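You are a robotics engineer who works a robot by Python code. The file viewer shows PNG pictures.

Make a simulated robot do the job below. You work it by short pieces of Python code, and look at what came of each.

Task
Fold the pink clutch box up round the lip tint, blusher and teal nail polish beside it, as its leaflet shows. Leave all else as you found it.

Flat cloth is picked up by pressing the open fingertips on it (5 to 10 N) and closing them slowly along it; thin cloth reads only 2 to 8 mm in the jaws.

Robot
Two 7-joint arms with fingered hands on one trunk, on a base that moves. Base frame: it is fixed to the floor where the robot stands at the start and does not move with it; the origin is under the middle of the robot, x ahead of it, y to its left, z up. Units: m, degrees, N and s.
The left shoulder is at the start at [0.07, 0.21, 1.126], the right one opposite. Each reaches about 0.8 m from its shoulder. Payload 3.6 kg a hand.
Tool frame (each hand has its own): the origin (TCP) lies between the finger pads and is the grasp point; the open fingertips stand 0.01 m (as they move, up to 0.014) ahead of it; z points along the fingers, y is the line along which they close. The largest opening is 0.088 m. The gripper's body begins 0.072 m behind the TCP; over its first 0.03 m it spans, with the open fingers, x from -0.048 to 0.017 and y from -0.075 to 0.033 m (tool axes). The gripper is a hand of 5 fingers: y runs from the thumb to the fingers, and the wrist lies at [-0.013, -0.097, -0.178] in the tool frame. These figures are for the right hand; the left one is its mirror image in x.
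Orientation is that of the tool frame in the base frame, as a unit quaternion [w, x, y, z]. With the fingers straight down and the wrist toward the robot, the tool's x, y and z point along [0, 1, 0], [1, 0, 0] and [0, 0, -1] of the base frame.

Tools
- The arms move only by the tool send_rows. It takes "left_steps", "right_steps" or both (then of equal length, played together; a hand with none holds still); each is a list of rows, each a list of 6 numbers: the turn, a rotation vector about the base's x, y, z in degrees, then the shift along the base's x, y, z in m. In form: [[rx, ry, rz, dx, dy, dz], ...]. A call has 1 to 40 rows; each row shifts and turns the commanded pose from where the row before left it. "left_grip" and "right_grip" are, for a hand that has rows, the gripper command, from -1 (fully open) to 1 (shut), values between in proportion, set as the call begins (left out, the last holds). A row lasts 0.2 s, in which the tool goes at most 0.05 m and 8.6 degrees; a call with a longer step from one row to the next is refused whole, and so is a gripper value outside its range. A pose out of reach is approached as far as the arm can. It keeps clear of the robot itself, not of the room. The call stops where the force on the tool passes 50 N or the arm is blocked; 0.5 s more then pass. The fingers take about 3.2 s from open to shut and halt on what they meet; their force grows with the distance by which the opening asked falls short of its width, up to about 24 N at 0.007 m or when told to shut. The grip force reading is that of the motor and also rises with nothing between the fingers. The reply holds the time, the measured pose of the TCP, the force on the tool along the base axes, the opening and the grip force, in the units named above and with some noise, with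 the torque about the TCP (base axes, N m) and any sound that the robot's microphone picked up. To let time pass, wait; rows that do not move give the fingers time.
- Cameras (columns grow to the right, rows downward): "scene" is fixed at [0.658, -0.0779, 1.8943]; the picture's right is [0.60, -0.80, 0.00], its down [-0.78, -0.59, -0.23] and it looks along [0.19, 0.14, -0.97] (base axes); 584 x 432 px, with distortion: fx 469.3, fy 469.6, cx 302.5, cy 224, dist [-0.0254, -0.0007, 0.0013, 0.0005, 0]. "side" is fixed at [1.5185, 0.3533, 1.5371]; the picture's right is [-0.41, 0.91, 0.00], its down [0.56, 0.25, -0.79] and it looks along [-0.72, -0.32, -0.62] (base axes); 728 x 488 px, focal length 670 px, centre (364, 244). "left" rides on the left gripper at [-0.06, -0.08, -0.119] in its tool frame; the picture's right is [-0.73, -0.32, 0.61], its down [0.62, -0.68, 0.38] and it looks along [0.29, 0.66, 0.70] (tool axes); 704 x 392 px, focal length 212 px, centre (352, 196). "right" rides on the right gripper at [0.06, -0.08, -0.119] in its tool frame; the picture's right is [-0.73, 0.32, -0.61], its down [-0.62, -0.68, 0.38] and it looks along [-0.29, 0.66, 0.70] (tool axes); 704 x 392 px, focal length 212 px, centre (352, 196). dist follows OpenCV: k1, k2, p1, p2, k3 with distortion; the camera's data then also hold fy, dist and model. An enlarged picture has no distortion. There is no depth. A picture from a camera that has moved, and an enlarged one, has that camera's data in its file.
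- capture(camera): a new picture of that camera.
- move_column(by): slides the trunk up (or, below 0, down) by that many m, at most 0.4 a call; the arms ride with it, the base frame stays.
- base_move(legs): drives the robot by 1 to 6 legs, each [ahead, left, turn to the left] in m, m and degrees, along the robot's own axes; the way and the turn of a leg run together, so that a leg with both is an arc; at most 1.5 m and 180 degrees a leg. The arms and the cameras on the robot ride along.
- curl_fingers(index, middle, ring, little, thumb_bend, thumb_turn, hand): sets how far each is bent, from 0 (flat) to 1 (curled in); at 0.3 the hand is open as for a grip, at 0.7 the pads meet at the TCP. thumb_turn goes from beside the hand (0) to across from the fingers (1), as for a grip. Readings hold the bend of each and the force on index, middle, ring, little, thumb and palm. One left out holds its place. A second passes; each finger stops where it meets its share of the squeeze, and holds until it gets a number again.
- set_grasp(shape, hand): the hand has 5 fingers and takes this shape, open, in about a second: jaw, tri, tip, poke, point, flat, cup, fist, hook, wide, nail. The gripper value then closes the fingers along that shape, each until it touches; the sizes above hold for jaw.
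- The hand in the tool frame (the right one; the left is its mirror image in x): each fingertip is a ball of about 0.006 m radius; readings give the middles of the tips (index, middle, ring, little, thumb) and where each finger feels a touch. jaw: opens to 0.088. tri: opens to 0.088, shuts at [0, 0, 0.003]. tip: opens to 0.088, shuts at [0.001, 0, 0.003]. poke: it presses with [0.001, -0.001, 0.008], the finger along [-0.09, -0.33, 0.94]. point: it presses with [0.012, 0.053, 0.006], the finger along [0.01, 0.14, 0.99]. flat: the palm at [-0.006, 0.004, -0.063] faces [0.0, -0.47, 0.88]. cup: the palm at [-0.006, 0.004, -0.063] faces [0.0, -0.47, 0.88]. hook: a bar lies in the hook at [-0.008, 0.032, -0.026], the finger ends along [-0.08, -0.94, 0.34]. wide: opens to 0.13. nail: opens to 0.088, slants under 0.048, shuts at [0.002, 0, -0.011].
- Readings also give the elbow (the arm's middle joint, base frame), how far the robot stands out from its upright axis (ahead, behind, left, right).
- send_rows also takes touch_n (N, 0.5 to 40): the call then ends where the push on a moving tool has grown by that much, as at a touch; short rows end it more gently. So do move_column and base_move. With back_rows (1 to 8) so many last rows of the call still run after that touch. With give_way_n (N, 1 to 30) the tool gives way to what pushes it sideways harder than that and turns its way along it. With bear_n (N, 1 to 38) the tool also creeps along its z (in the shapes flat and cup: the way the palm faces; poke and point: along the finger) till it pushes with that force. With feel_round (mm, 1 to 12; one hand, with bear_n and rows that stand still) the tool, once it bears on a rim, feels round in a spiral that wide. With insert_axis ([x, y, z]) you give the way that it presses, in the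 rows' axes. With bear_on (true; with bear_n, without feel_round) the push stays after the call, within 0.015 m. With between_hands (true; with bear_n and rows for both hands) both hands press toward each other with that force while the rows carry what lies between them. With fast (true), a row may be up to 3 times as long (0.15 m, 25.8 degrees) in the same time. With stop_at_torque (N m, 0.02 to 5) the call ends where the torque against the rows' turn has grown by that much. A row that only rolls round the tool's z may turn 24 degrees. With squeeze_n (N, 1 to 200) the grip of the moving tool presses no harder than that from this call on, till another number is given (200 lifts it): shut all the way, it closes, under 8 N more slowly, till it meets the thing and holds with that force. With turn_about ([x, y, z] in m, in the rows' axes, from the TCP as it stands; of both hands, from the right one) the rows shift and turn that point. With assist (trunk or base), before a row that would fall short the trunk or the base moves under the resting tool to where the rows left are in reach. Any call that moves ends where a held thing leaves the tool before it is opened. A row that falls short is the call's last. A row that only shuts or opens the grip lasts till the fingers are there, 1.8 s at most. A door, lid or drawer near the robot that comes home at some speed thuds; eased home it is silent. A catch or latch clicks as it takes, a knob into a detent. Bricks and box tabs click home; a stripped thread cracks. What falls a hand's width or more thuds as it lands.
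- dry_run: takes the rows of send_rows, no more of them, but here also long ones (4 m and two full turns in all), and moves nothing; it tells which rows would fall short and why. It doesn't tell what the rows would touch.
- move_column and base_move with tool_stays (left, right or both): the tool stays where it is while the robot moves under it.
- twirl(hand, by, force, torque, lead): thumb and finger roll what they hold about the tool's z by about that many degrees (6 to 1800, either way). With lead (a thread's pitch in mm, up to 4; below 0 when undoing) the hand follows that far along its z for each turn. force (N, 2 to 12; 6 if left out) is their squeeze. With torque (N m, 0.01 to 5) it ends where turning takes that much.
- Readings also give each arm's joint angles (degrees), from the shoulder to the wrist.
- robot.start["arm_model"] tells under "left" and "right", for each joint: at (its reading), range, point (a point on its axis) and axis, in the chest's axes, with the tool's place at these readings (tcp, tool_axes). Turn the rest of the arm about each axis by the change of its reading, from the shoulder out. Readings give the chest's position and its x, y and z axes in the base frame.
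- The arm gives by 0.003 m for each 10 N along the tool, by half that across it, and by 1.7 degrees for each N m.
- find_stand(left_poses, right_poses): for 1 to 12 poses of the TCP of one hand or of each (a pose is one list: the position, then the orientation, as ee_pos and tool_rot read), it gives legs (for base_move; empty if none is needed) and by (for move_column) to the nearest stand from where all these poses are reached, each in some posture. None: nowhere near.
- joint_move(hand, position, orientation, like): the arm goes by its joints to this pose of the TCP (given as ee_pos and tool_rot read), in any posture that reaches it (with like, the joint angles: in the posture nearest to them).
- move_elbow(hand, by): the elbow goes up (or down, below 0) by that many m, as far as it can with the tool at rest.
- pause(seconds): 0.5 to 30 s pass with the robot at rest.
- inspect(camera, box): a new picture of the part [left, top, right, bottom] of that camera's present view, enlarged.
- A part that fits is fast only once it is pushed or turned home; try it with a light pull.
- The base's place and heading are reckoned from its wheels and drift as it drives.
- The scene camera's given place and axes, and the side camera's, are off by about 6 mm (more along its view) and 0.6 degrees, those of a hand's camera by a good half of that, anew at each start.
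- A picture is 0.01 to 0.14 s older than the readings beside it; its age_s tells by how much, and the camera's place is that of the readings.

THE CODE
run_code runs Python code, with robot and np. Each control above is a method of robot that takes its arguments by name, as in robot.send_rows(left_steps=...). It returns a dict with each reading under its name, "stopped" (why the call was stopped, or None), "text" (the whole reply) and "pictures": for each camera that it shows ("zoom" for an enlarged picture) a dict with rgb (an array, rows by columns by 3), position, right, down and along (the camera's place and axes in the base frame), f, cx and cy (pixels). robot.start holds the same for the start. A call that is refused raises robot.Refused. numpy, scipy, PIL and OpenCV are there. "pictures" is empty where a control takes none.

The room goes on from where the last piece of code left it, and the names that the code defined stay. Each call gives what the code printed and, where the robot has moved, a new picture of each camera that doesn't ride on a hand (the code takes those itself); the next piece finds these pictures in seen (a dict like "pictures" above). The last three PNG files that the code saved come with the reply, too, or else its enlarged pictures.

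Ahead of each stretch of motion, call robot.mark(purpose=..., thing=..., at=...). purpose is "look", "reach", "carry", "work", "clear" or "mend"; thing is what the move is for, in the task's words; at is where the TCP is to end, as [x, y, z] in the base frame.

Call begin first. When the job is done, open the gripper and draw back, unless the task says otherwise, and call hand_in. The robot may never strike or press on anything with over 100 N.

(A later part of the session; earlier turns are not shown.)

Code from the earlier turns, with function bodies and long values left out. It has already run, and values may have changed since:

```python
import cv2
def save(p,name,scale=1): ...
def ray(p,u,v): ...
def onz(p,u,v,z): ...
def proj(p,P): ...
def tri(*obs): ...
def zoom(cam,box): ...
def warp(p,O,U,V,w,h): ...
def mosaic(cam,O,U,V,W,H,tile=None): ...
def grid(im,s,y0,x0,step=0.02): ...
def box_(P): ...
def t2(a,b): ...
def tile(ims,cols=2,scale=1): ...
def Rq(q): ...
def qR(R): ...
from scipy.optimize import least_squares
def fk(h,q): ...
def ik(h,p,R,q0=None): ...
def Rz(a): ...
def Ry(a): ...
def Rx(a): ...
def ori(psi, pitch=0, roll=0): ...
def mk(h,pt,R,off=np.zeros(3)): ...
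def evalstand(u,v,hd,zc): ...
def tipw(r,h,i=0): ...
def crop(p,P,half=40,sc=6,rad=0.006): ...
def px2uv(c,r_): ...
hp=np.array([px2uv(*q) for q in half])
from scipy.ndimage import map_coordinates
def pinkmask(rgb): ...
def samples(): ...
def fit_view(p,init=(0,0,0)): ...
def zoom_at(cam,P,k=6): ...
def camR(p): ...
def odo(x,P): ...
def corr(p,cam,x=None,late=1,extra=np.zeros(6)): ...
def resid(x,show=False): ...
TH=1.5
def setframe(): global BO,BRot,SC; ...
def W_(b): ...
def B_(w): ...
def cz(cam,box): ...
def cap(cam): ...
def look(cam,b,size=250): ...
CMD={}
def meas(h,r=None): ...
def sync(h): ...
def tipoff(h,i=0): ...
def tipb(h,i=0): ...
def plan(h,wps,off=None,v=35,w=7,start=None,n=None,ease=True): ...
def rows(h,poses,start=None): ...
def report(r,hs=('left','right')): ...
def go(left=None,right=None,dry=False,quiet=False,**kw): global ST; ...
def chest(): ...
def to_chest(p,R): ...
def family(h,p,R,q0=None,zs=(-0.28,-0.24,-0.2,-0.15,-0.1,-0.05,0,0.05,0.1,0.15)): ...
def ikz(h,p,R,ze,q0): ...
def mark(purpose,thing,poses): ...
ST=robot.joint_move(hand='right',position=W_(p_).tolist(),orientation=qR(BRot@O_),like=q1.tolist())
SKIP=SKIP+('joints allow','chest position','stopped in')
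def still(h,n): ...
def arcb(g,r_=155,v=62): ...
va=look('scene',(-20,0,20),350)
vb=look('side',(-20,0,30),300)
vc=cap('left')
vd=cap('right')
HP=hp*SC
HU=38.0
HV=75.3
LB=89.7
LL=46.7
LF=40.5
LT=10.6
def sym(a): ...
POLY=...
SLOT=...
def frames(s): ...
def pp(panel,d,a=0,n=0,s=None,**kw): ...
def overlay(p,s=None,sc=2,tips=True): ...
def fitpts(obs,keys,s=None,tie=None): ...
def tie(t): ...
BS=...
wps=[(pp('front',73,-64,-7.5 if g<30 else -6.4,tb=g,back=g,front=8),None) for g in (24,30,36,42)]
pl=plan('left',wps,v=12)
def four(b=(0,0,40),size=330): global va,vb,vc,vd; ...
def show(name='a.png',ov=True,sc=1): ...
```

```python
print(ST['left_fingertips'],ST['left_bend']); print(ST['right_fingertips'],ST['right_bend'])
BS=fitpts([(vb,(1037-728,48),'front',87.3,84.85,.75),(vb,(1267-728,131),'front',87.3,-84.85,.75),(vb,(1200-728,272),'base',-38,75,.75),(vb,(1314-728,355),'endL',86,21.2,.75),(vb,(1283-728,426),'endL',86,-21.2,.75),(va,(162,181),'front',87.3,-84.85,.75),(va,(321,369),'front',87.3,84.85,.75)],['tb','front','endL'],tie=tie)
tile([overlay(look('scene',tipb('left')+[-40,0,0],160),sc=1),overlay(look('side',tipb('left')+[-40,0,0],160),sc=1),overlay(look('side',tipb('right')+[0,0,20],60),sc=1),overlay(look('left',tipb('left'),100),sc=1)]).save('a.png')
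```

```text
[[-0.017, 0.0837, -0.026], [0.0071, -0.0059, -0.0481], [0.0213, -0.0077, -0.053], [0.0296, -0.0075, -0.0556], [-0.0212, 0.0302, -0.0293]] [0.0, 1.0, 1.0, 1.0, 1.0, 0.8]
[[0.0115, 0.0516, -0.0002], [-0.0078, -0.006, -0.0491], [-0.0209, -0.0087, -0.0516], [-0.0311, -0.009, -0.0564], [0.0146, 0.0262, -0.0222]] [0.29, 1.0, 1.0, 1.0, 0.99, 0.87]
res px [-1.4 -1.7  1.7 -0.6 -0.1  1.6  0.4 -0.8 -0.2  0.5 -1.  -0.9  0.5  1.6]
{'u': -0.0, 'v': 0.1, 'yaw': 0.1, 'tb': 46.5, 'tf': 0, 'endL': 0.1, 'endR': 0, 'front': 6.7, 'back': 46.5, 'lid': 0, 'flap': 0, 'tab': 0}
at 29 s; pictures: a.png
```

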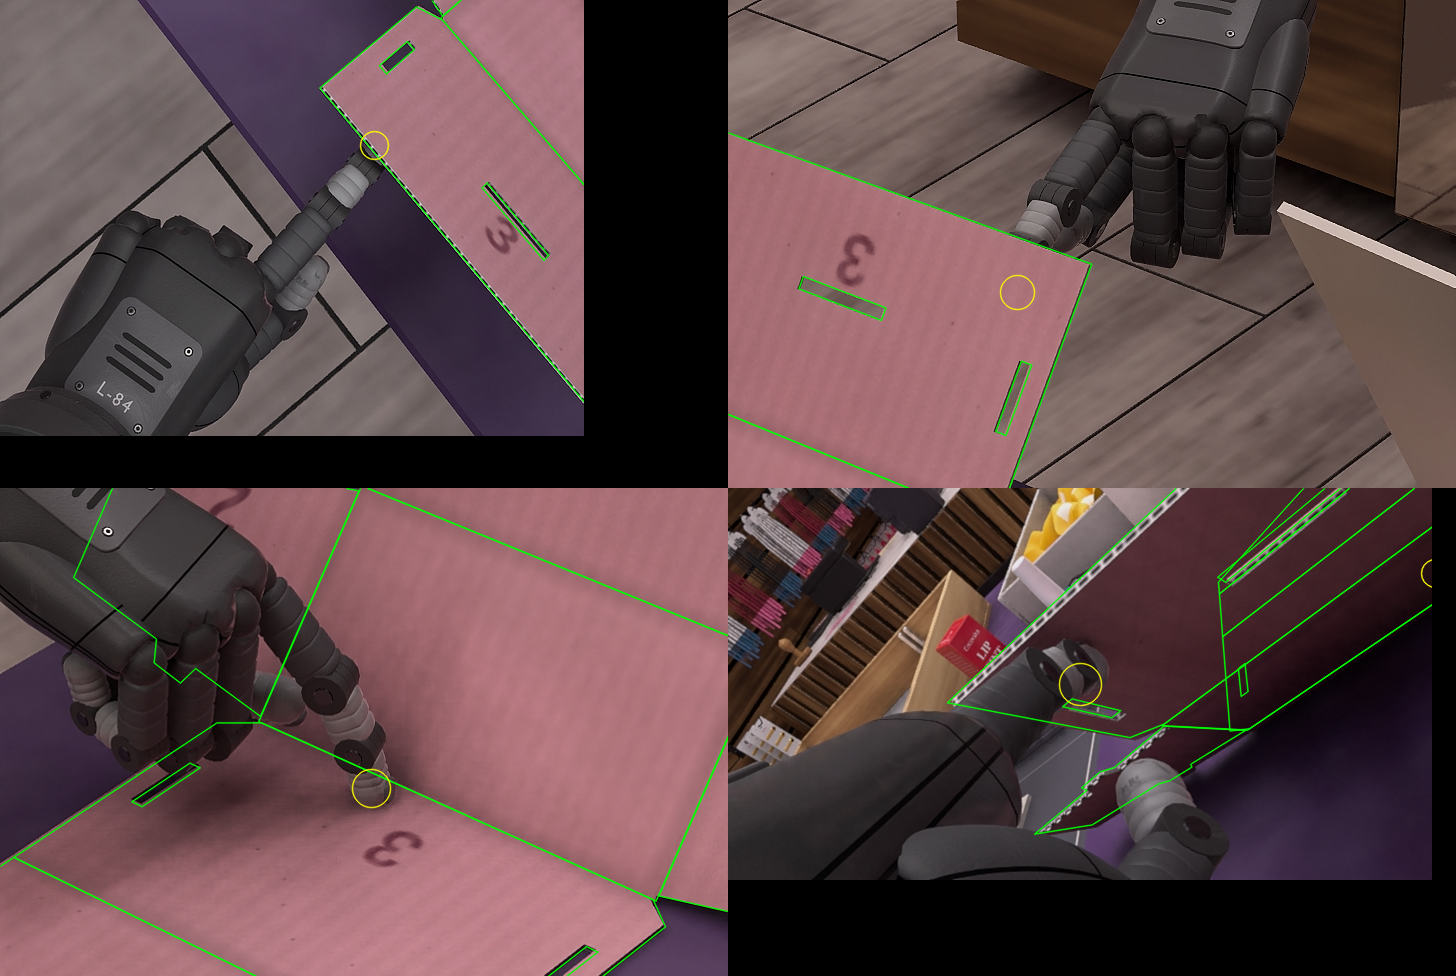

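```python
pl=plan('left',[((-82,62,84),None),((-93,78,62),ori(12,8)),((-85,118,45),ori(6,2)),((-45,143,26),ori(0,-4))],v=16); mark('reach','left end of the pink clutch box',pl)
go(left=pl,dry=True); go(left=pl)
print(ST['left_fingertips'],ST['left_bend'])
four((-10,30,40)); BS.update(tb=32,back=32,front=0); show(ov=False); show('b.png')
```

```text
11 rows: every row is in reach
left fingertips at the last pose, as now bent (base frame): [[0.677, -0.001, 0.888], [0.595, 0.044, 0.914], [0.596, 0.057, 0.92], [0.599, 0.066, 0.923], [0.623, 0.008, 0.893]]
stopped: None | time: 32.0 | right_still pressing with: 4 | right_touch: [[0.0132, 0.0548, 0.0038], -, -, -, -]
  left tcp [-129.2  159.6    4.2] tip [-46.5 150.6  20.6] err [ 1.1 -0.4 -1.7] 0.4deg F [-0.15 -0.75  0.9 ] ff [0.0, 0.1, 0.0, 0.0, 0.0, 0.0] w 0.0385 q [ 72  33 -90  52 117 -61 -77] elb [-311.  -91.  278.]
  right tcp [ 75.4 -66.4   4.3] tip [ 47.8 -19.8   5. ] err [-0.1  0.2 -0.1] 0.5deg F [-0.77  0.24  3.5 ] ff [4.0, 0.1, 0.0, 0.0, 0.0, 0.1] w 0.0806 q [  71   34 -110  126   20  -69   86] elb [ 397. -174.  269.]
[[-0.0096, 0.0813, -0.0221], [0.0071, -0.0059, -0.0481], [0.0213, -0.0077, -0.053], [0.0296, -0.0075, -0.0556], [-0.0212, 0.0302, -0.0293]] [0.0, 1.0, 1.0, 1.0, 1.0, 0.8]
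at 32 s; pictures: scene, side, a.png, b.png
```

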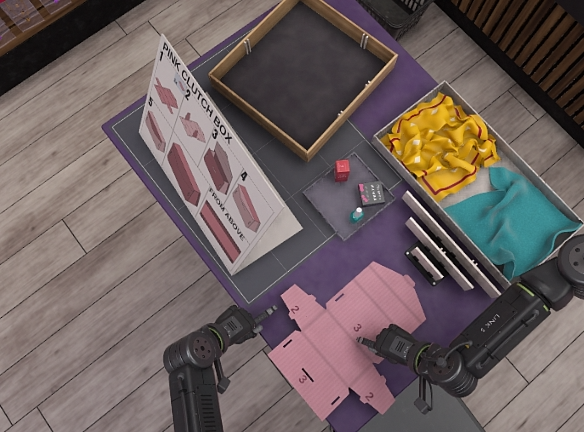

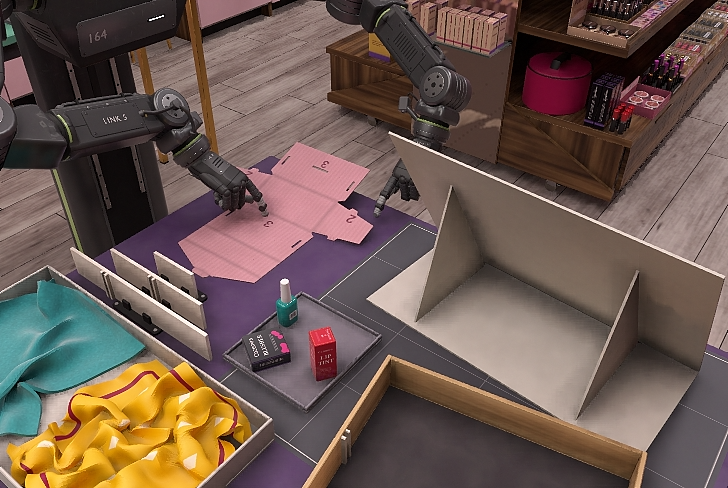

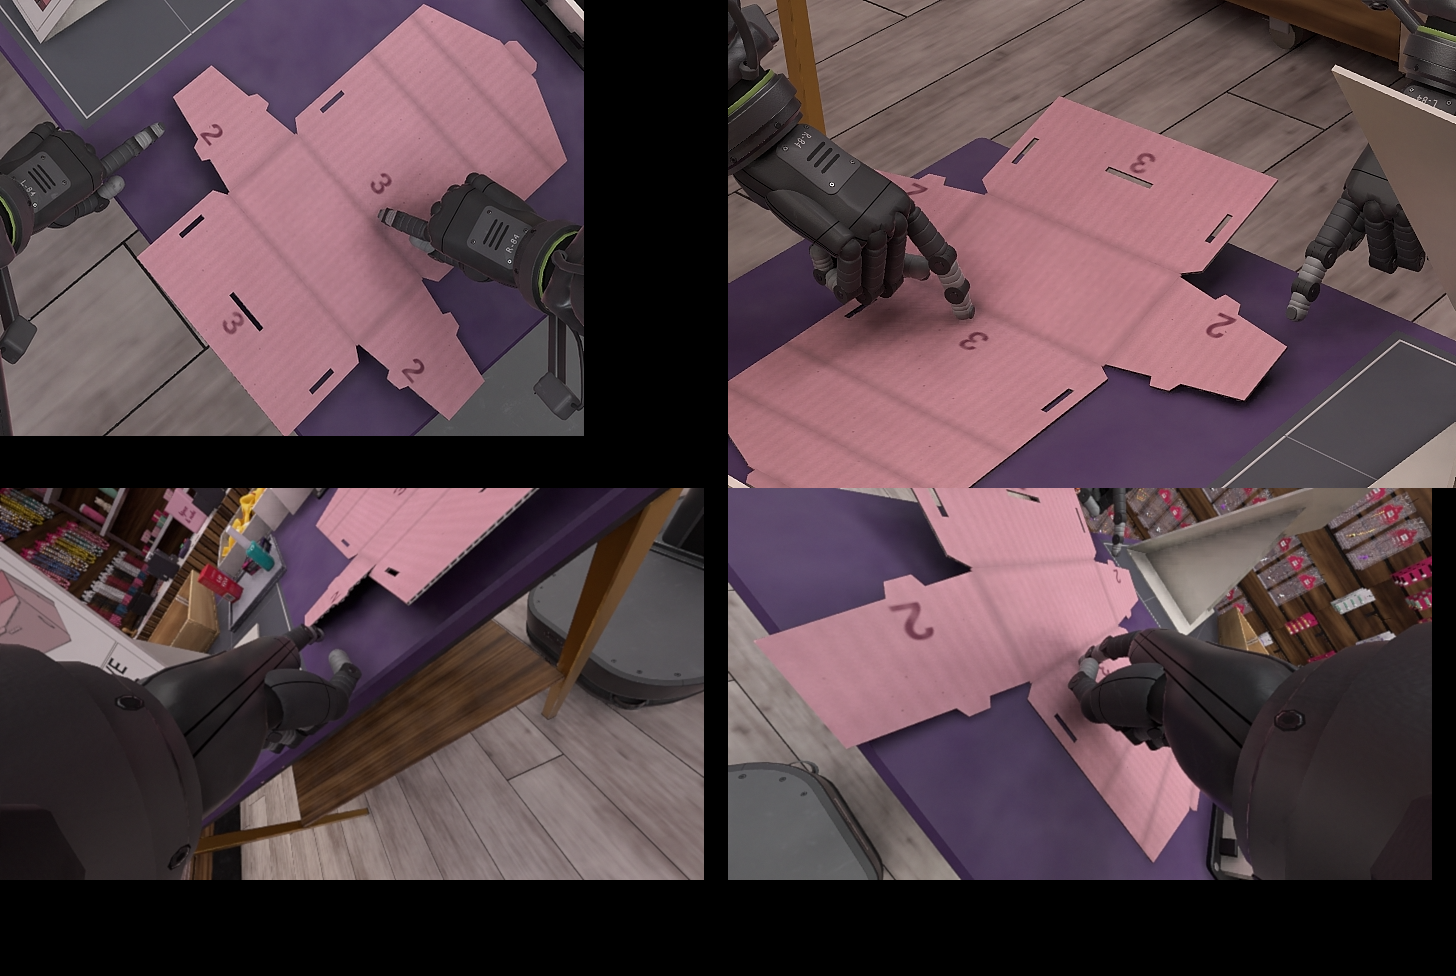

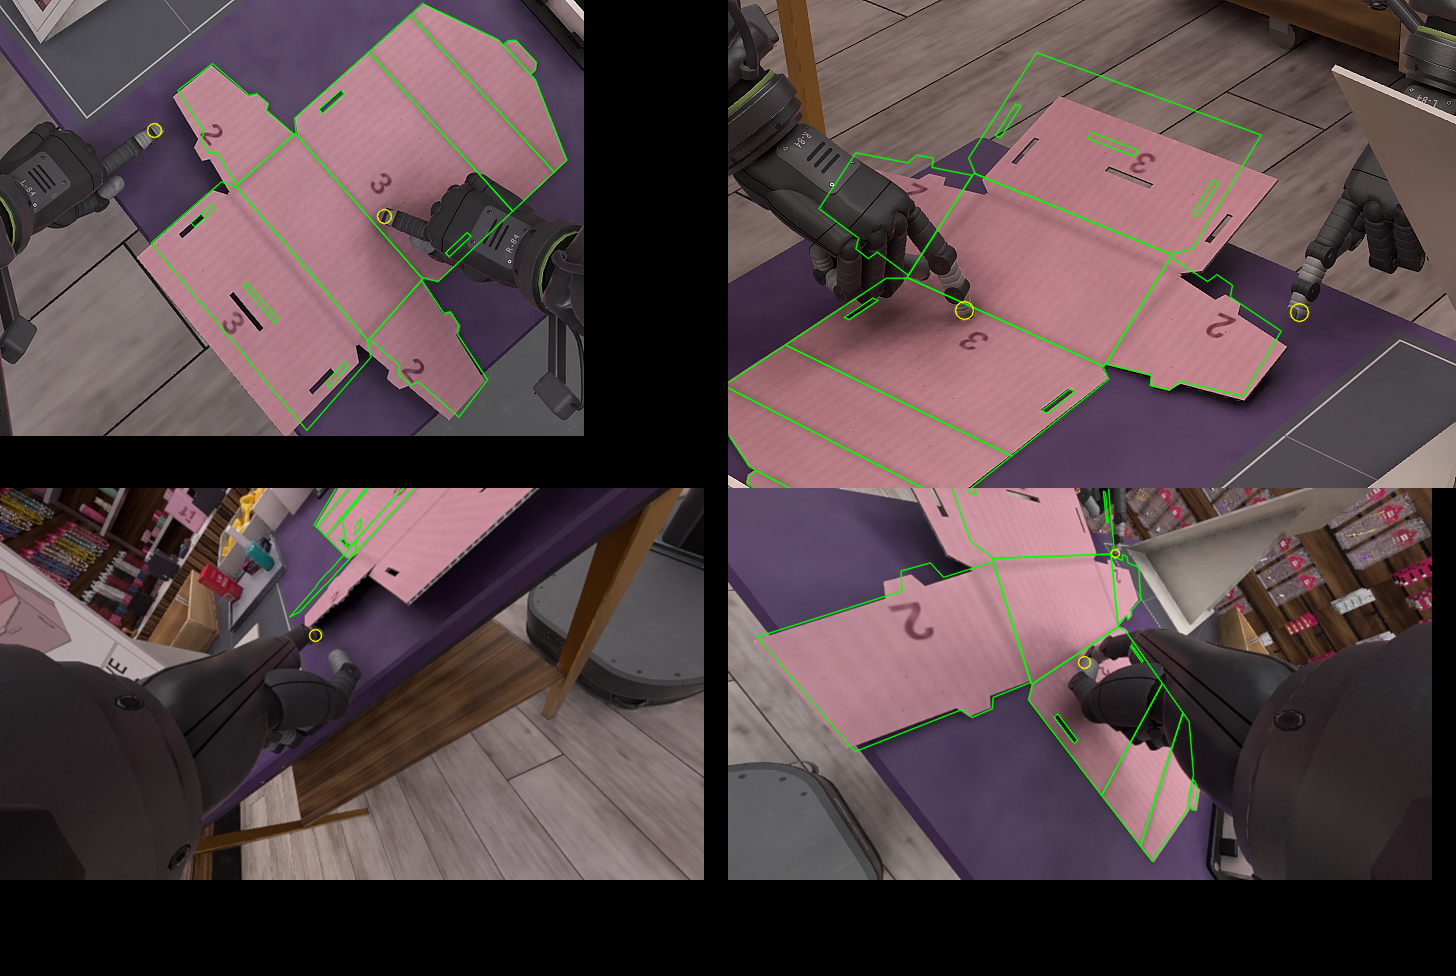

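```python
BS=fitpts([(vb,(1060-728,97),'front',87.3,84.85,.75),(vb,(1278-728,178),'front',87.3,-84.85,.75),(vb,(1181-728,274),'base',-38,75,.75),(vb,(1287-728,347),'endL',86,21.2,.75),(vb,(1246-728,400),'endL',86,-21.2,.75),(va,(137,258),'front',87.3,-84.85,.75)],['tb','front','endL'],tie=tie)
def edge_samples(panels,step=5):
    out=[]
    for k in panels:
        poly=POLY[k]; c=poly.mean(0)
        for a,b in zip(poly,np.roll(poly,-1,0)):
            L=np.linalg.norm(b-a)
            if L<5 or k=='base': continue
            if abs(a[0]-b[0])<0.01 and (a[0]<1 or k in('back','lid','flap')): continue
            t=(b-a)/L
            for s_ in np.arange(2,L-1.5,step): out.append((k,a+t*s_,t))
    return out
def occluded(F,k,P,o):
    for j,(oj,Rj) in F.items():
        if j==k: continue
        a=(o-oj)@Rj; b=(P-oj)@Rj
        if a[2]*b[2]<0 and abs(b[2])>1.2:
            q=a+(b-a)*a[2]/(a[2]-b[2])
            if cv2.pointPolygonTest(POLY[j].astype(np.float32),(float(q[0]),float(q[1])),True)>-1: return True
    return False
from scipy.ndimage import gaussian_filter
def autofit(views,keys,panels,s=None,tie=None,rng=(8,5,3,2),verbose=True):
    s=dict(s or BS); ES=edge_samples(panels)
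    def mk_(x):
        t={**s,**dict(zip(keys,map(float,x)))}
        if tie: tie(t)
        return t
    x=np.array([s[k] for k in keys],float)
    chans=[gaussian_filter(p['rgb'][...,0].astype(float)*1.5-p['rgb'][...,1]*0.6-p['rgb'][...,2]*0.6,0.6) for p in views]
    for rr in rng:
        F=frames(mk_(x)); obs=[]
        for vi,p in enumerate(views):
            o=B_(p['position']); h,w=p['rgb'].shape[:2]
            for k,q,t in ES:
                ok,Rk=F[k]; sd=np.sign((o-ok)@Rk[:,2])*TH/2; L=np.r_[q,sd]; P=ok+Rk@L
                if (W_(P)-p['position'])@p['along']<0.02 or occluded(F,k,P,o): continue
                nin=np.array([-t[1],t[0]]); nin*=1 if cv2.pointPolygonTest(POLY[k].astype(np.float32),tuple(map(float,q+nin*0.5)),False)>0 else -1
                uv,ut,un=proj(p,W_(np.array([P,P+Rk@np.r_[t,0],P+Rk@np.r_[nin,0]*8]))); ut=ut-uv;un=un-uv
                if not(10<uv[0]<w-10 and 10<uv[1]<h-10): continue
                n=np.array([ut[1],-ut[0]])/np.linalg.norm(ut)
                if abs(n@un)<2.0: continue
                n*=np.sign(n@un); ss=np.arange(-rr-1,rr+1.01,0.25); Q=uv+ss[:,None]*n
                pr=map_coordinates(chans[vi],[Q[:,1]-.5,Q[:,0]-.5],order=1); g=pr[8:]-pr[:-8]; j=np.argmax(g)
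                if g[j]>14 and pr[min(j+10,len(pr)-1)]>45 and 0<j<len(g)-1: obs.append((vi,k,L,Q[j+4],n))
        grp={}
        for vi,k,L,Q,n in obs: grp.setdefault((vi,k),[]).append(np.r_[L,Q,n])
        grp={k:np.array(v) for k,v in grp.items()}
        def f(x):
            F=frames(mk_(x)); return np.concatenate([((proj(views[vi],W_(F[k][0]+A[:,:3]@F[k][1].T))-A[:,3:5])*A[:,5:]).sum(1) for (vi,k),A in grp.items()])
        so=least_squares(f,x,loss='cauchy',f_scale=max(0.7,rr/4)); x=so.x
    t=mk_(x)
    if verbose: print('n',{k:len(v) for k,v in grp.items()},'med res %.2f'%np.median(abs(so.fun))); print({k:round(v,1) for k,v in t.items()})
    return t
BS=autofit([va,vb],['tb','front','endL','endR','u','v','yaw'],['front','back','endL','endR','lid','flap'],tie=tie)
```

```text
res px [-1.3 -0.8  0.1  1.1  0.1  0.   0.8 -0.3 -0.9  0.4 -0.5 -0.2]
{'u': -0.0, 'v': 0.1, 'yaw': 0.1, 'tb': 16.4, 'tf': 0, 'endL': -0.4, 'endR': 0, 'front': 0.7, 'back': 16.4, 'lid': 0, 'flap': 0, 'tab': 0}
n {(0, 'front'): 64, (0, 'back'): 23, (0, 'endL'): 44, (0, 'endR'): 44, (0, 'lid'): 16, (0, 'flap'): 28, (1, 'front'): 70, (1, 'back'): 29, (1, 'endL'): 44, (1, 'endR'): 16, (1, 'lid'): 12, (1, 'flap'): 3} med res 0.02
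{'u': 0.0, 'v': 0.1, 'yaw': -0.0, 'tb': 16.3, 'tf': 0, 'endL': -0.2, 'endR': 0.0, 'front': 1.1, 'back': 16.3, 'lid': 0, 'flap': 0, 'tab': 0}
at 32 s; pictures: none, as the robot has not moved
```

```python
offL=np.array([-9.8,81.4,-21.8])
wps=[((-30,146,10),None),((-17,146,8.5),None)]
for g,a in [(12,17),(25,15),(40,11),(55,7),(70,4),(85,2),(100,2),(115,2)]:
    wps.append((pp('endL',71,a,-7.5 if g<50 else -6.5,endL=g),ori(-8*g/115,-4)))
print(np.array([w[0] for w in wps]).round(1))
pl=plan('left',wps,off=offL,v=9); mark('work','left end of the pink clutch box',pl)
go(left=pl,dry=True)
```

```text
[[-30.  146.   10. ]
 [-17.  146.    8.5]
 [-12.6 146.4  23.3]
 [ -6.3 142.9  37.9]
 [  2.2 134.6  52.8]
 [ 10.1 121.4  65.6]
 [ 15.8 105.8  74.4]
 [ 19.3  88.   79.3]
 [ 19.6  69.5  80.2]
 [ 18.4  51.3  76.4]]
22 rows: every row is in reach
left fingertips at the last pose, as now bent (base frame): [[0.719, -0.102, 0.937], [0.645, -0.056, 0.969], [0.648, -0.043, 0.974], [0.651, -0.035, 0.977], [0.667, -0.095, 0.947]]
at 32 s; pictures: scene, side
```

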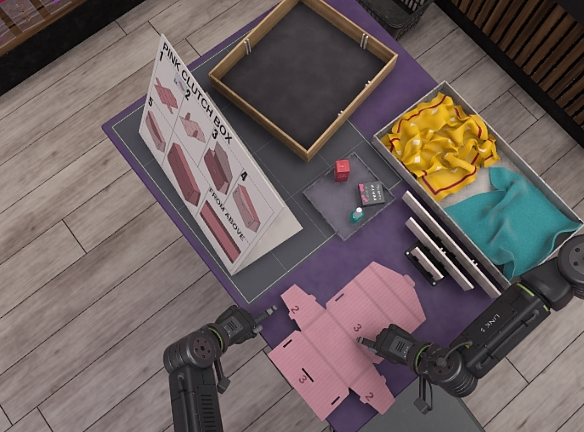

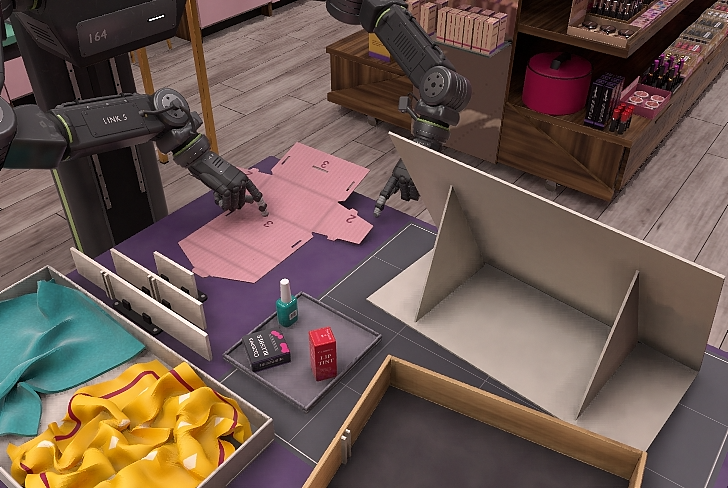

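```python
go(left=pl); print(ST['left_fingertips'][0],ST['left_bend'])
four((0,30,40),300); BS.update(endL=117,tb=18,back=18); show(ov=False); show('b.png')
```

```text
stopped: None | time: 37.0 | left_touch: [[-0.0204, 0.0827, -0.0199], -, -, -, -] | right_still pressing with: 4 | right_touch: [[0.0128, 0.055, 0.0037], -, -, -, -]
  left tcp [-60.4  72.7  60.6] tip [19.7 47.1 76.8] err [1.7 0.2 0.3] 0.4deg F [-0.29 -0.06 -0.8 ] ff [0.3, 0.0, 0.0, 0.1, 0.1, 0.1] w 0.0378 q [ 80  40 -96  86 111 -56 -57] elb [-345. -103.  316.]
  right tcp [ 75.7 -66.2   4.3] tip [ 49.  -19.6   4.5] err [ 0.2  0.4 -0.1] 0.5deg F [-1.63 -0.05  4.5 ] ff [4.5, 0.0, 0.1, 0.0, 0.0, 0.0] w 0.0806 q [  71   34 -110  126   20  -69   86] elb [ 397. -174.  269.]
[-0.0148, 0.0815, -0.0222] [0.0, 1.0, 1.0, 1.0, 1.0, 0.8]
at 38 s; pictures: scene, side, a.png, b.png
```

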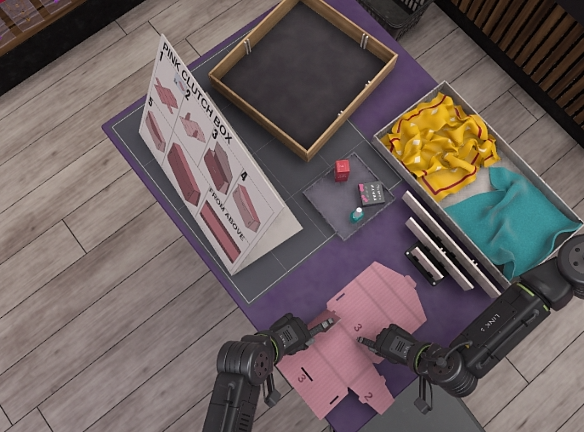

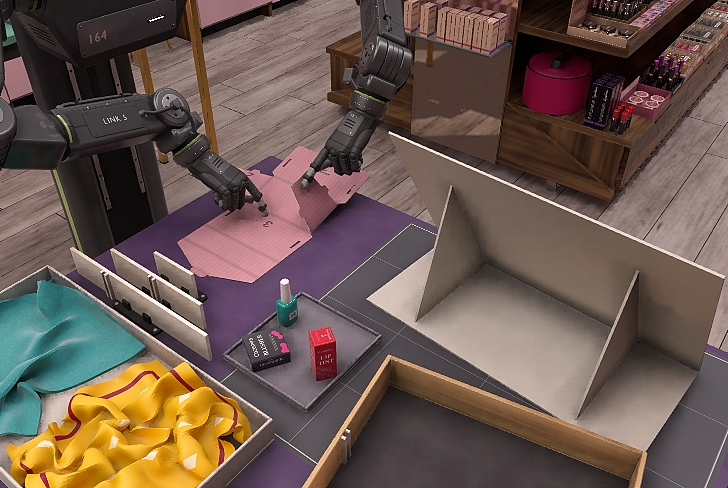

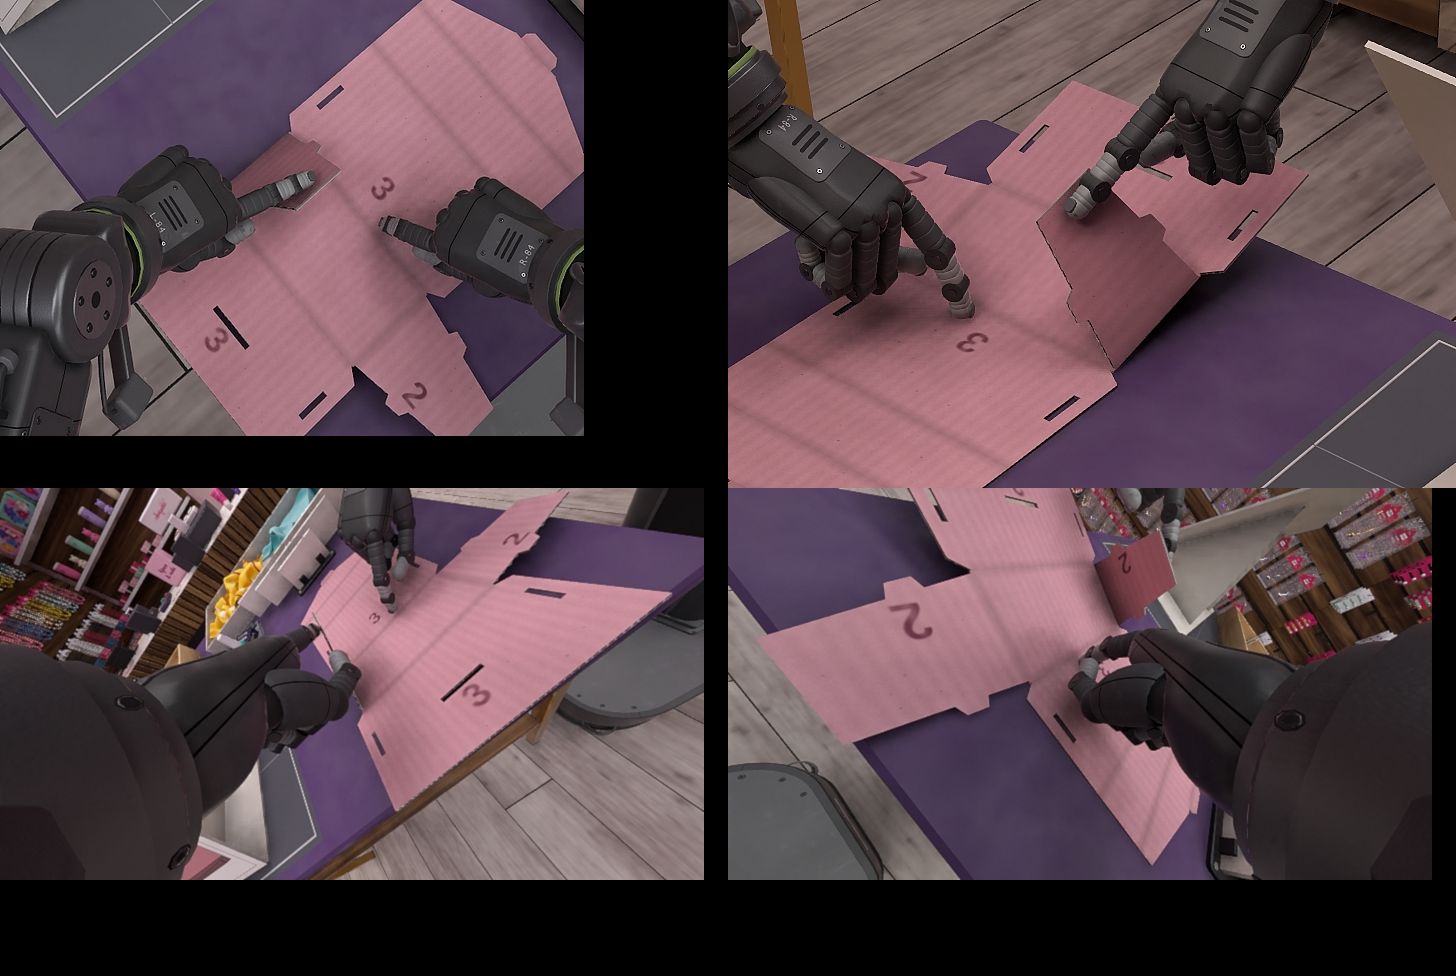

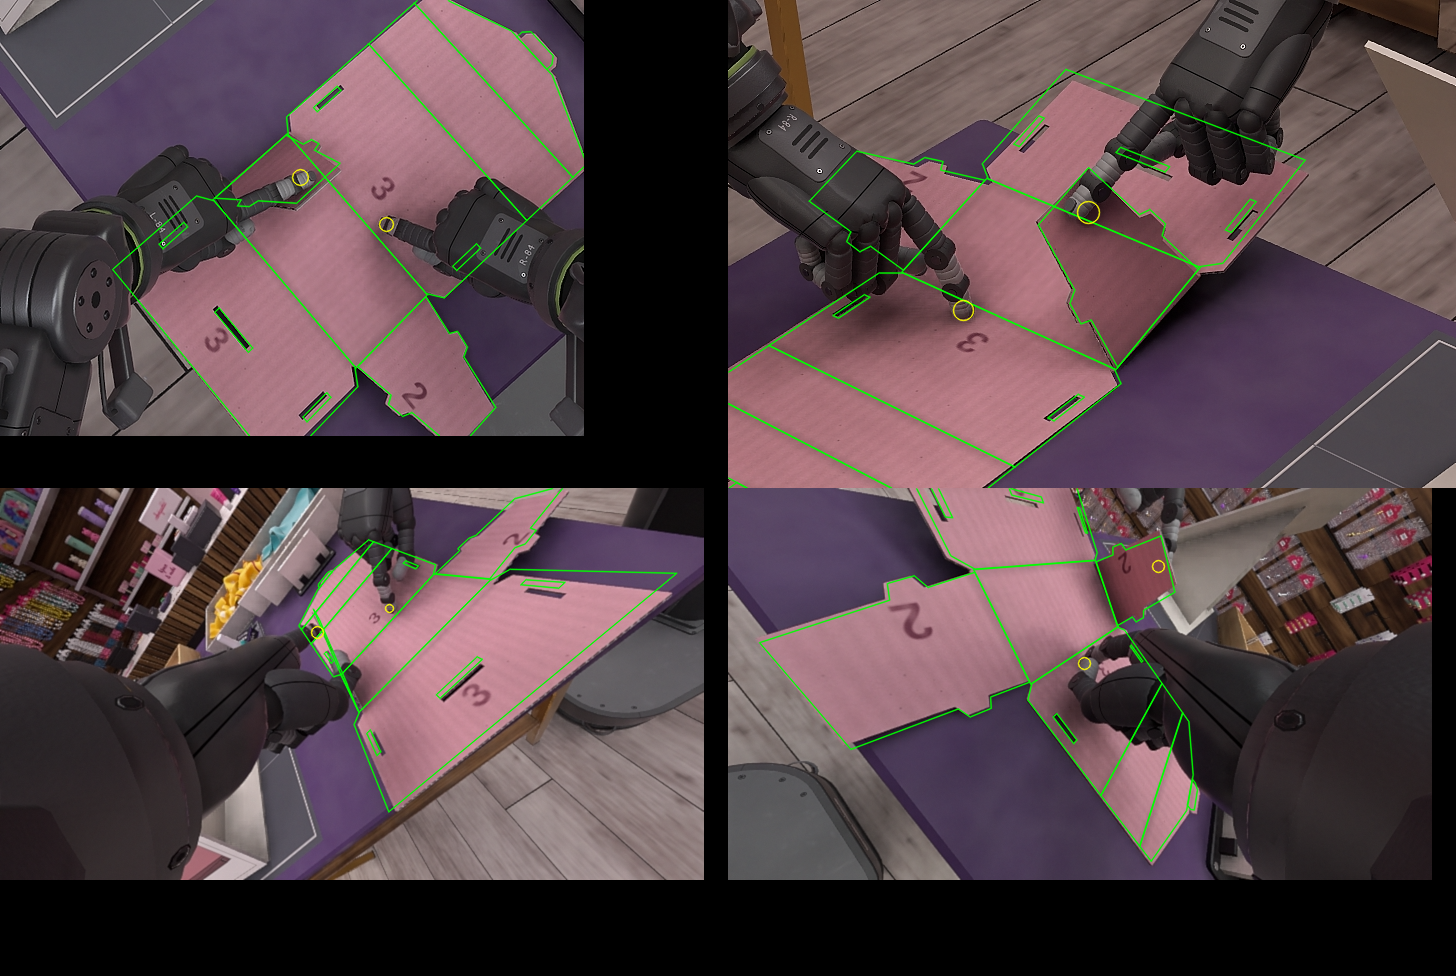

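```python
four((0,30,40),300); BS.update(endL=120,tb=15,back=15)
ALLP=['front','back','endL','endR','lid','flap']
BS=autofit([va,vb,vd],['tb','front','endL','endR','u','v','yaw'],ALLP,tie=tie)
ze=look('side',pp('endL',50),110); zf=look('scene',pp('endL',50),110); zg=look('right',pp('endL',50),130); zh=look('left',pp('endL',50),130)
tile([overlay(p,sc=1) for p in (ze,zf,zg,zh)]).save('a.png'); tile([ze,zf,zg,zh]).save('b.png')
```

```text
n {(0, 'front'): 31, (0, 'back'): 23, (0, 'endL'): 4, (0, 'endR'): 34, (0, 'lid'): 15, (0, 'flap'): 15, (1, 'front'): 50, (1, 'back'): 29, (1, 'endL'): 15, (1, 'endR'): 16, (1, 'lid'): 6, (2, 'front'): 24, (2, 'back'): 21, (2, 'endL'): 27, (2, 'endR'): 19, (2, 'lid'): 9, (2, 'flap'): 15} med res 0.24
{'u': 0.9, 'v': 0.7, 'yaw': -0.9, 'tb': 11.9, 'tf': 0, 'endL': 114.3, 'endR': 0.1, 'front': 1.2, 'back': 11.9, 'lid': 0, 'flap': 0, 'tab': 0}
at 38 s; pictures: a.png, b.png
```

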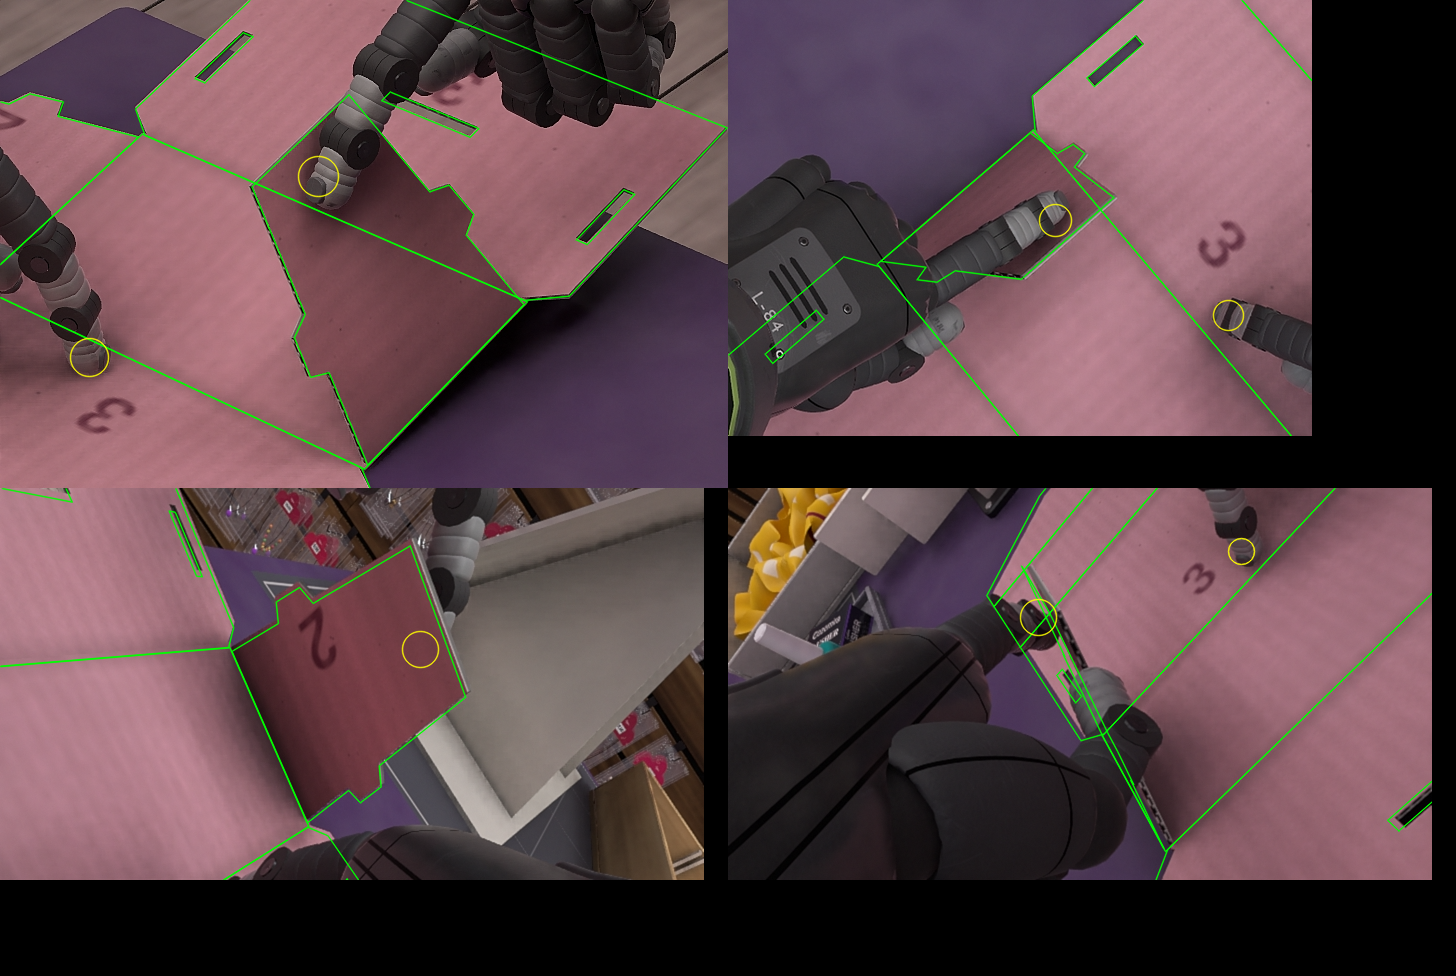

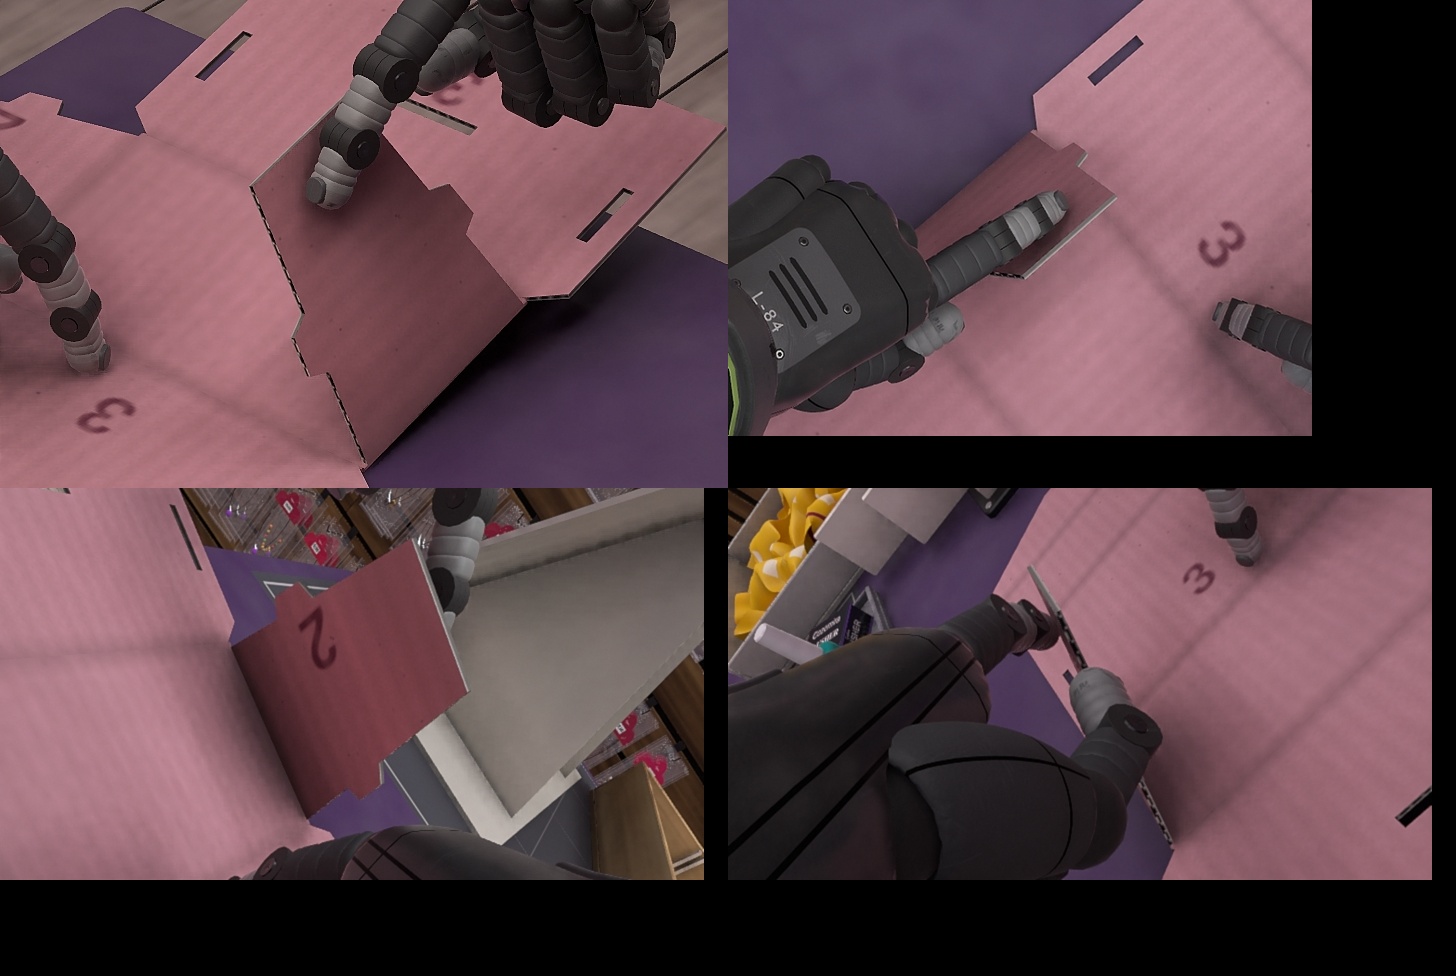

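```python
wps=[(pp('endL',71,2,-6.5,endL=g,tb=15,back=15),None) for g in (100,86,72)]
pl=plan('left',wps,off=offL,v=14); mark('work','left end of the pink clutch box',pl)
go(left=pl); print(ST['left_fingertips'][0])
four((0,30,40),300); BS.update(endL=85,tb=16,back=16); show(ov=False); show('b.png')
```

```text
stopped: None | time: 39.6 | right_still pressing with: 4 | right_touch: [[0.0128, 0.0542, 0.0036], -, -, -, -]
  left tcp [-60.1 125.2  58. ] tip [ 19.4 105.   72.4] err [ 1.5  0.1 -0.3] 0.5deg F [ 0.02 -0.1   0.7 ] ff [0.1, 0.0, 0.0, 0.0, 0.0, 0.0] w 0.0375 q [ 79  32 -94  68 115 -61 -67] elb [-310.  -86.  309.]
  right tcp [ 75.7 -66.3   4.4] tip [ 48.1 -20.6   4.8] err [0.2 0.2 0. ] 0.5deg F [0.52 0.42 3.5 ] ff [3.8, 0.1, 0.1, 0.0, 0.0, 0.1] w 0.0806 q [  71   34 -110  126   20  -69   87] elb [ 397. -174.  269.]
[-0.0093, 0.0802, -0.0205]
at 40 s; pictures: scene, side, a.png, b.png
```

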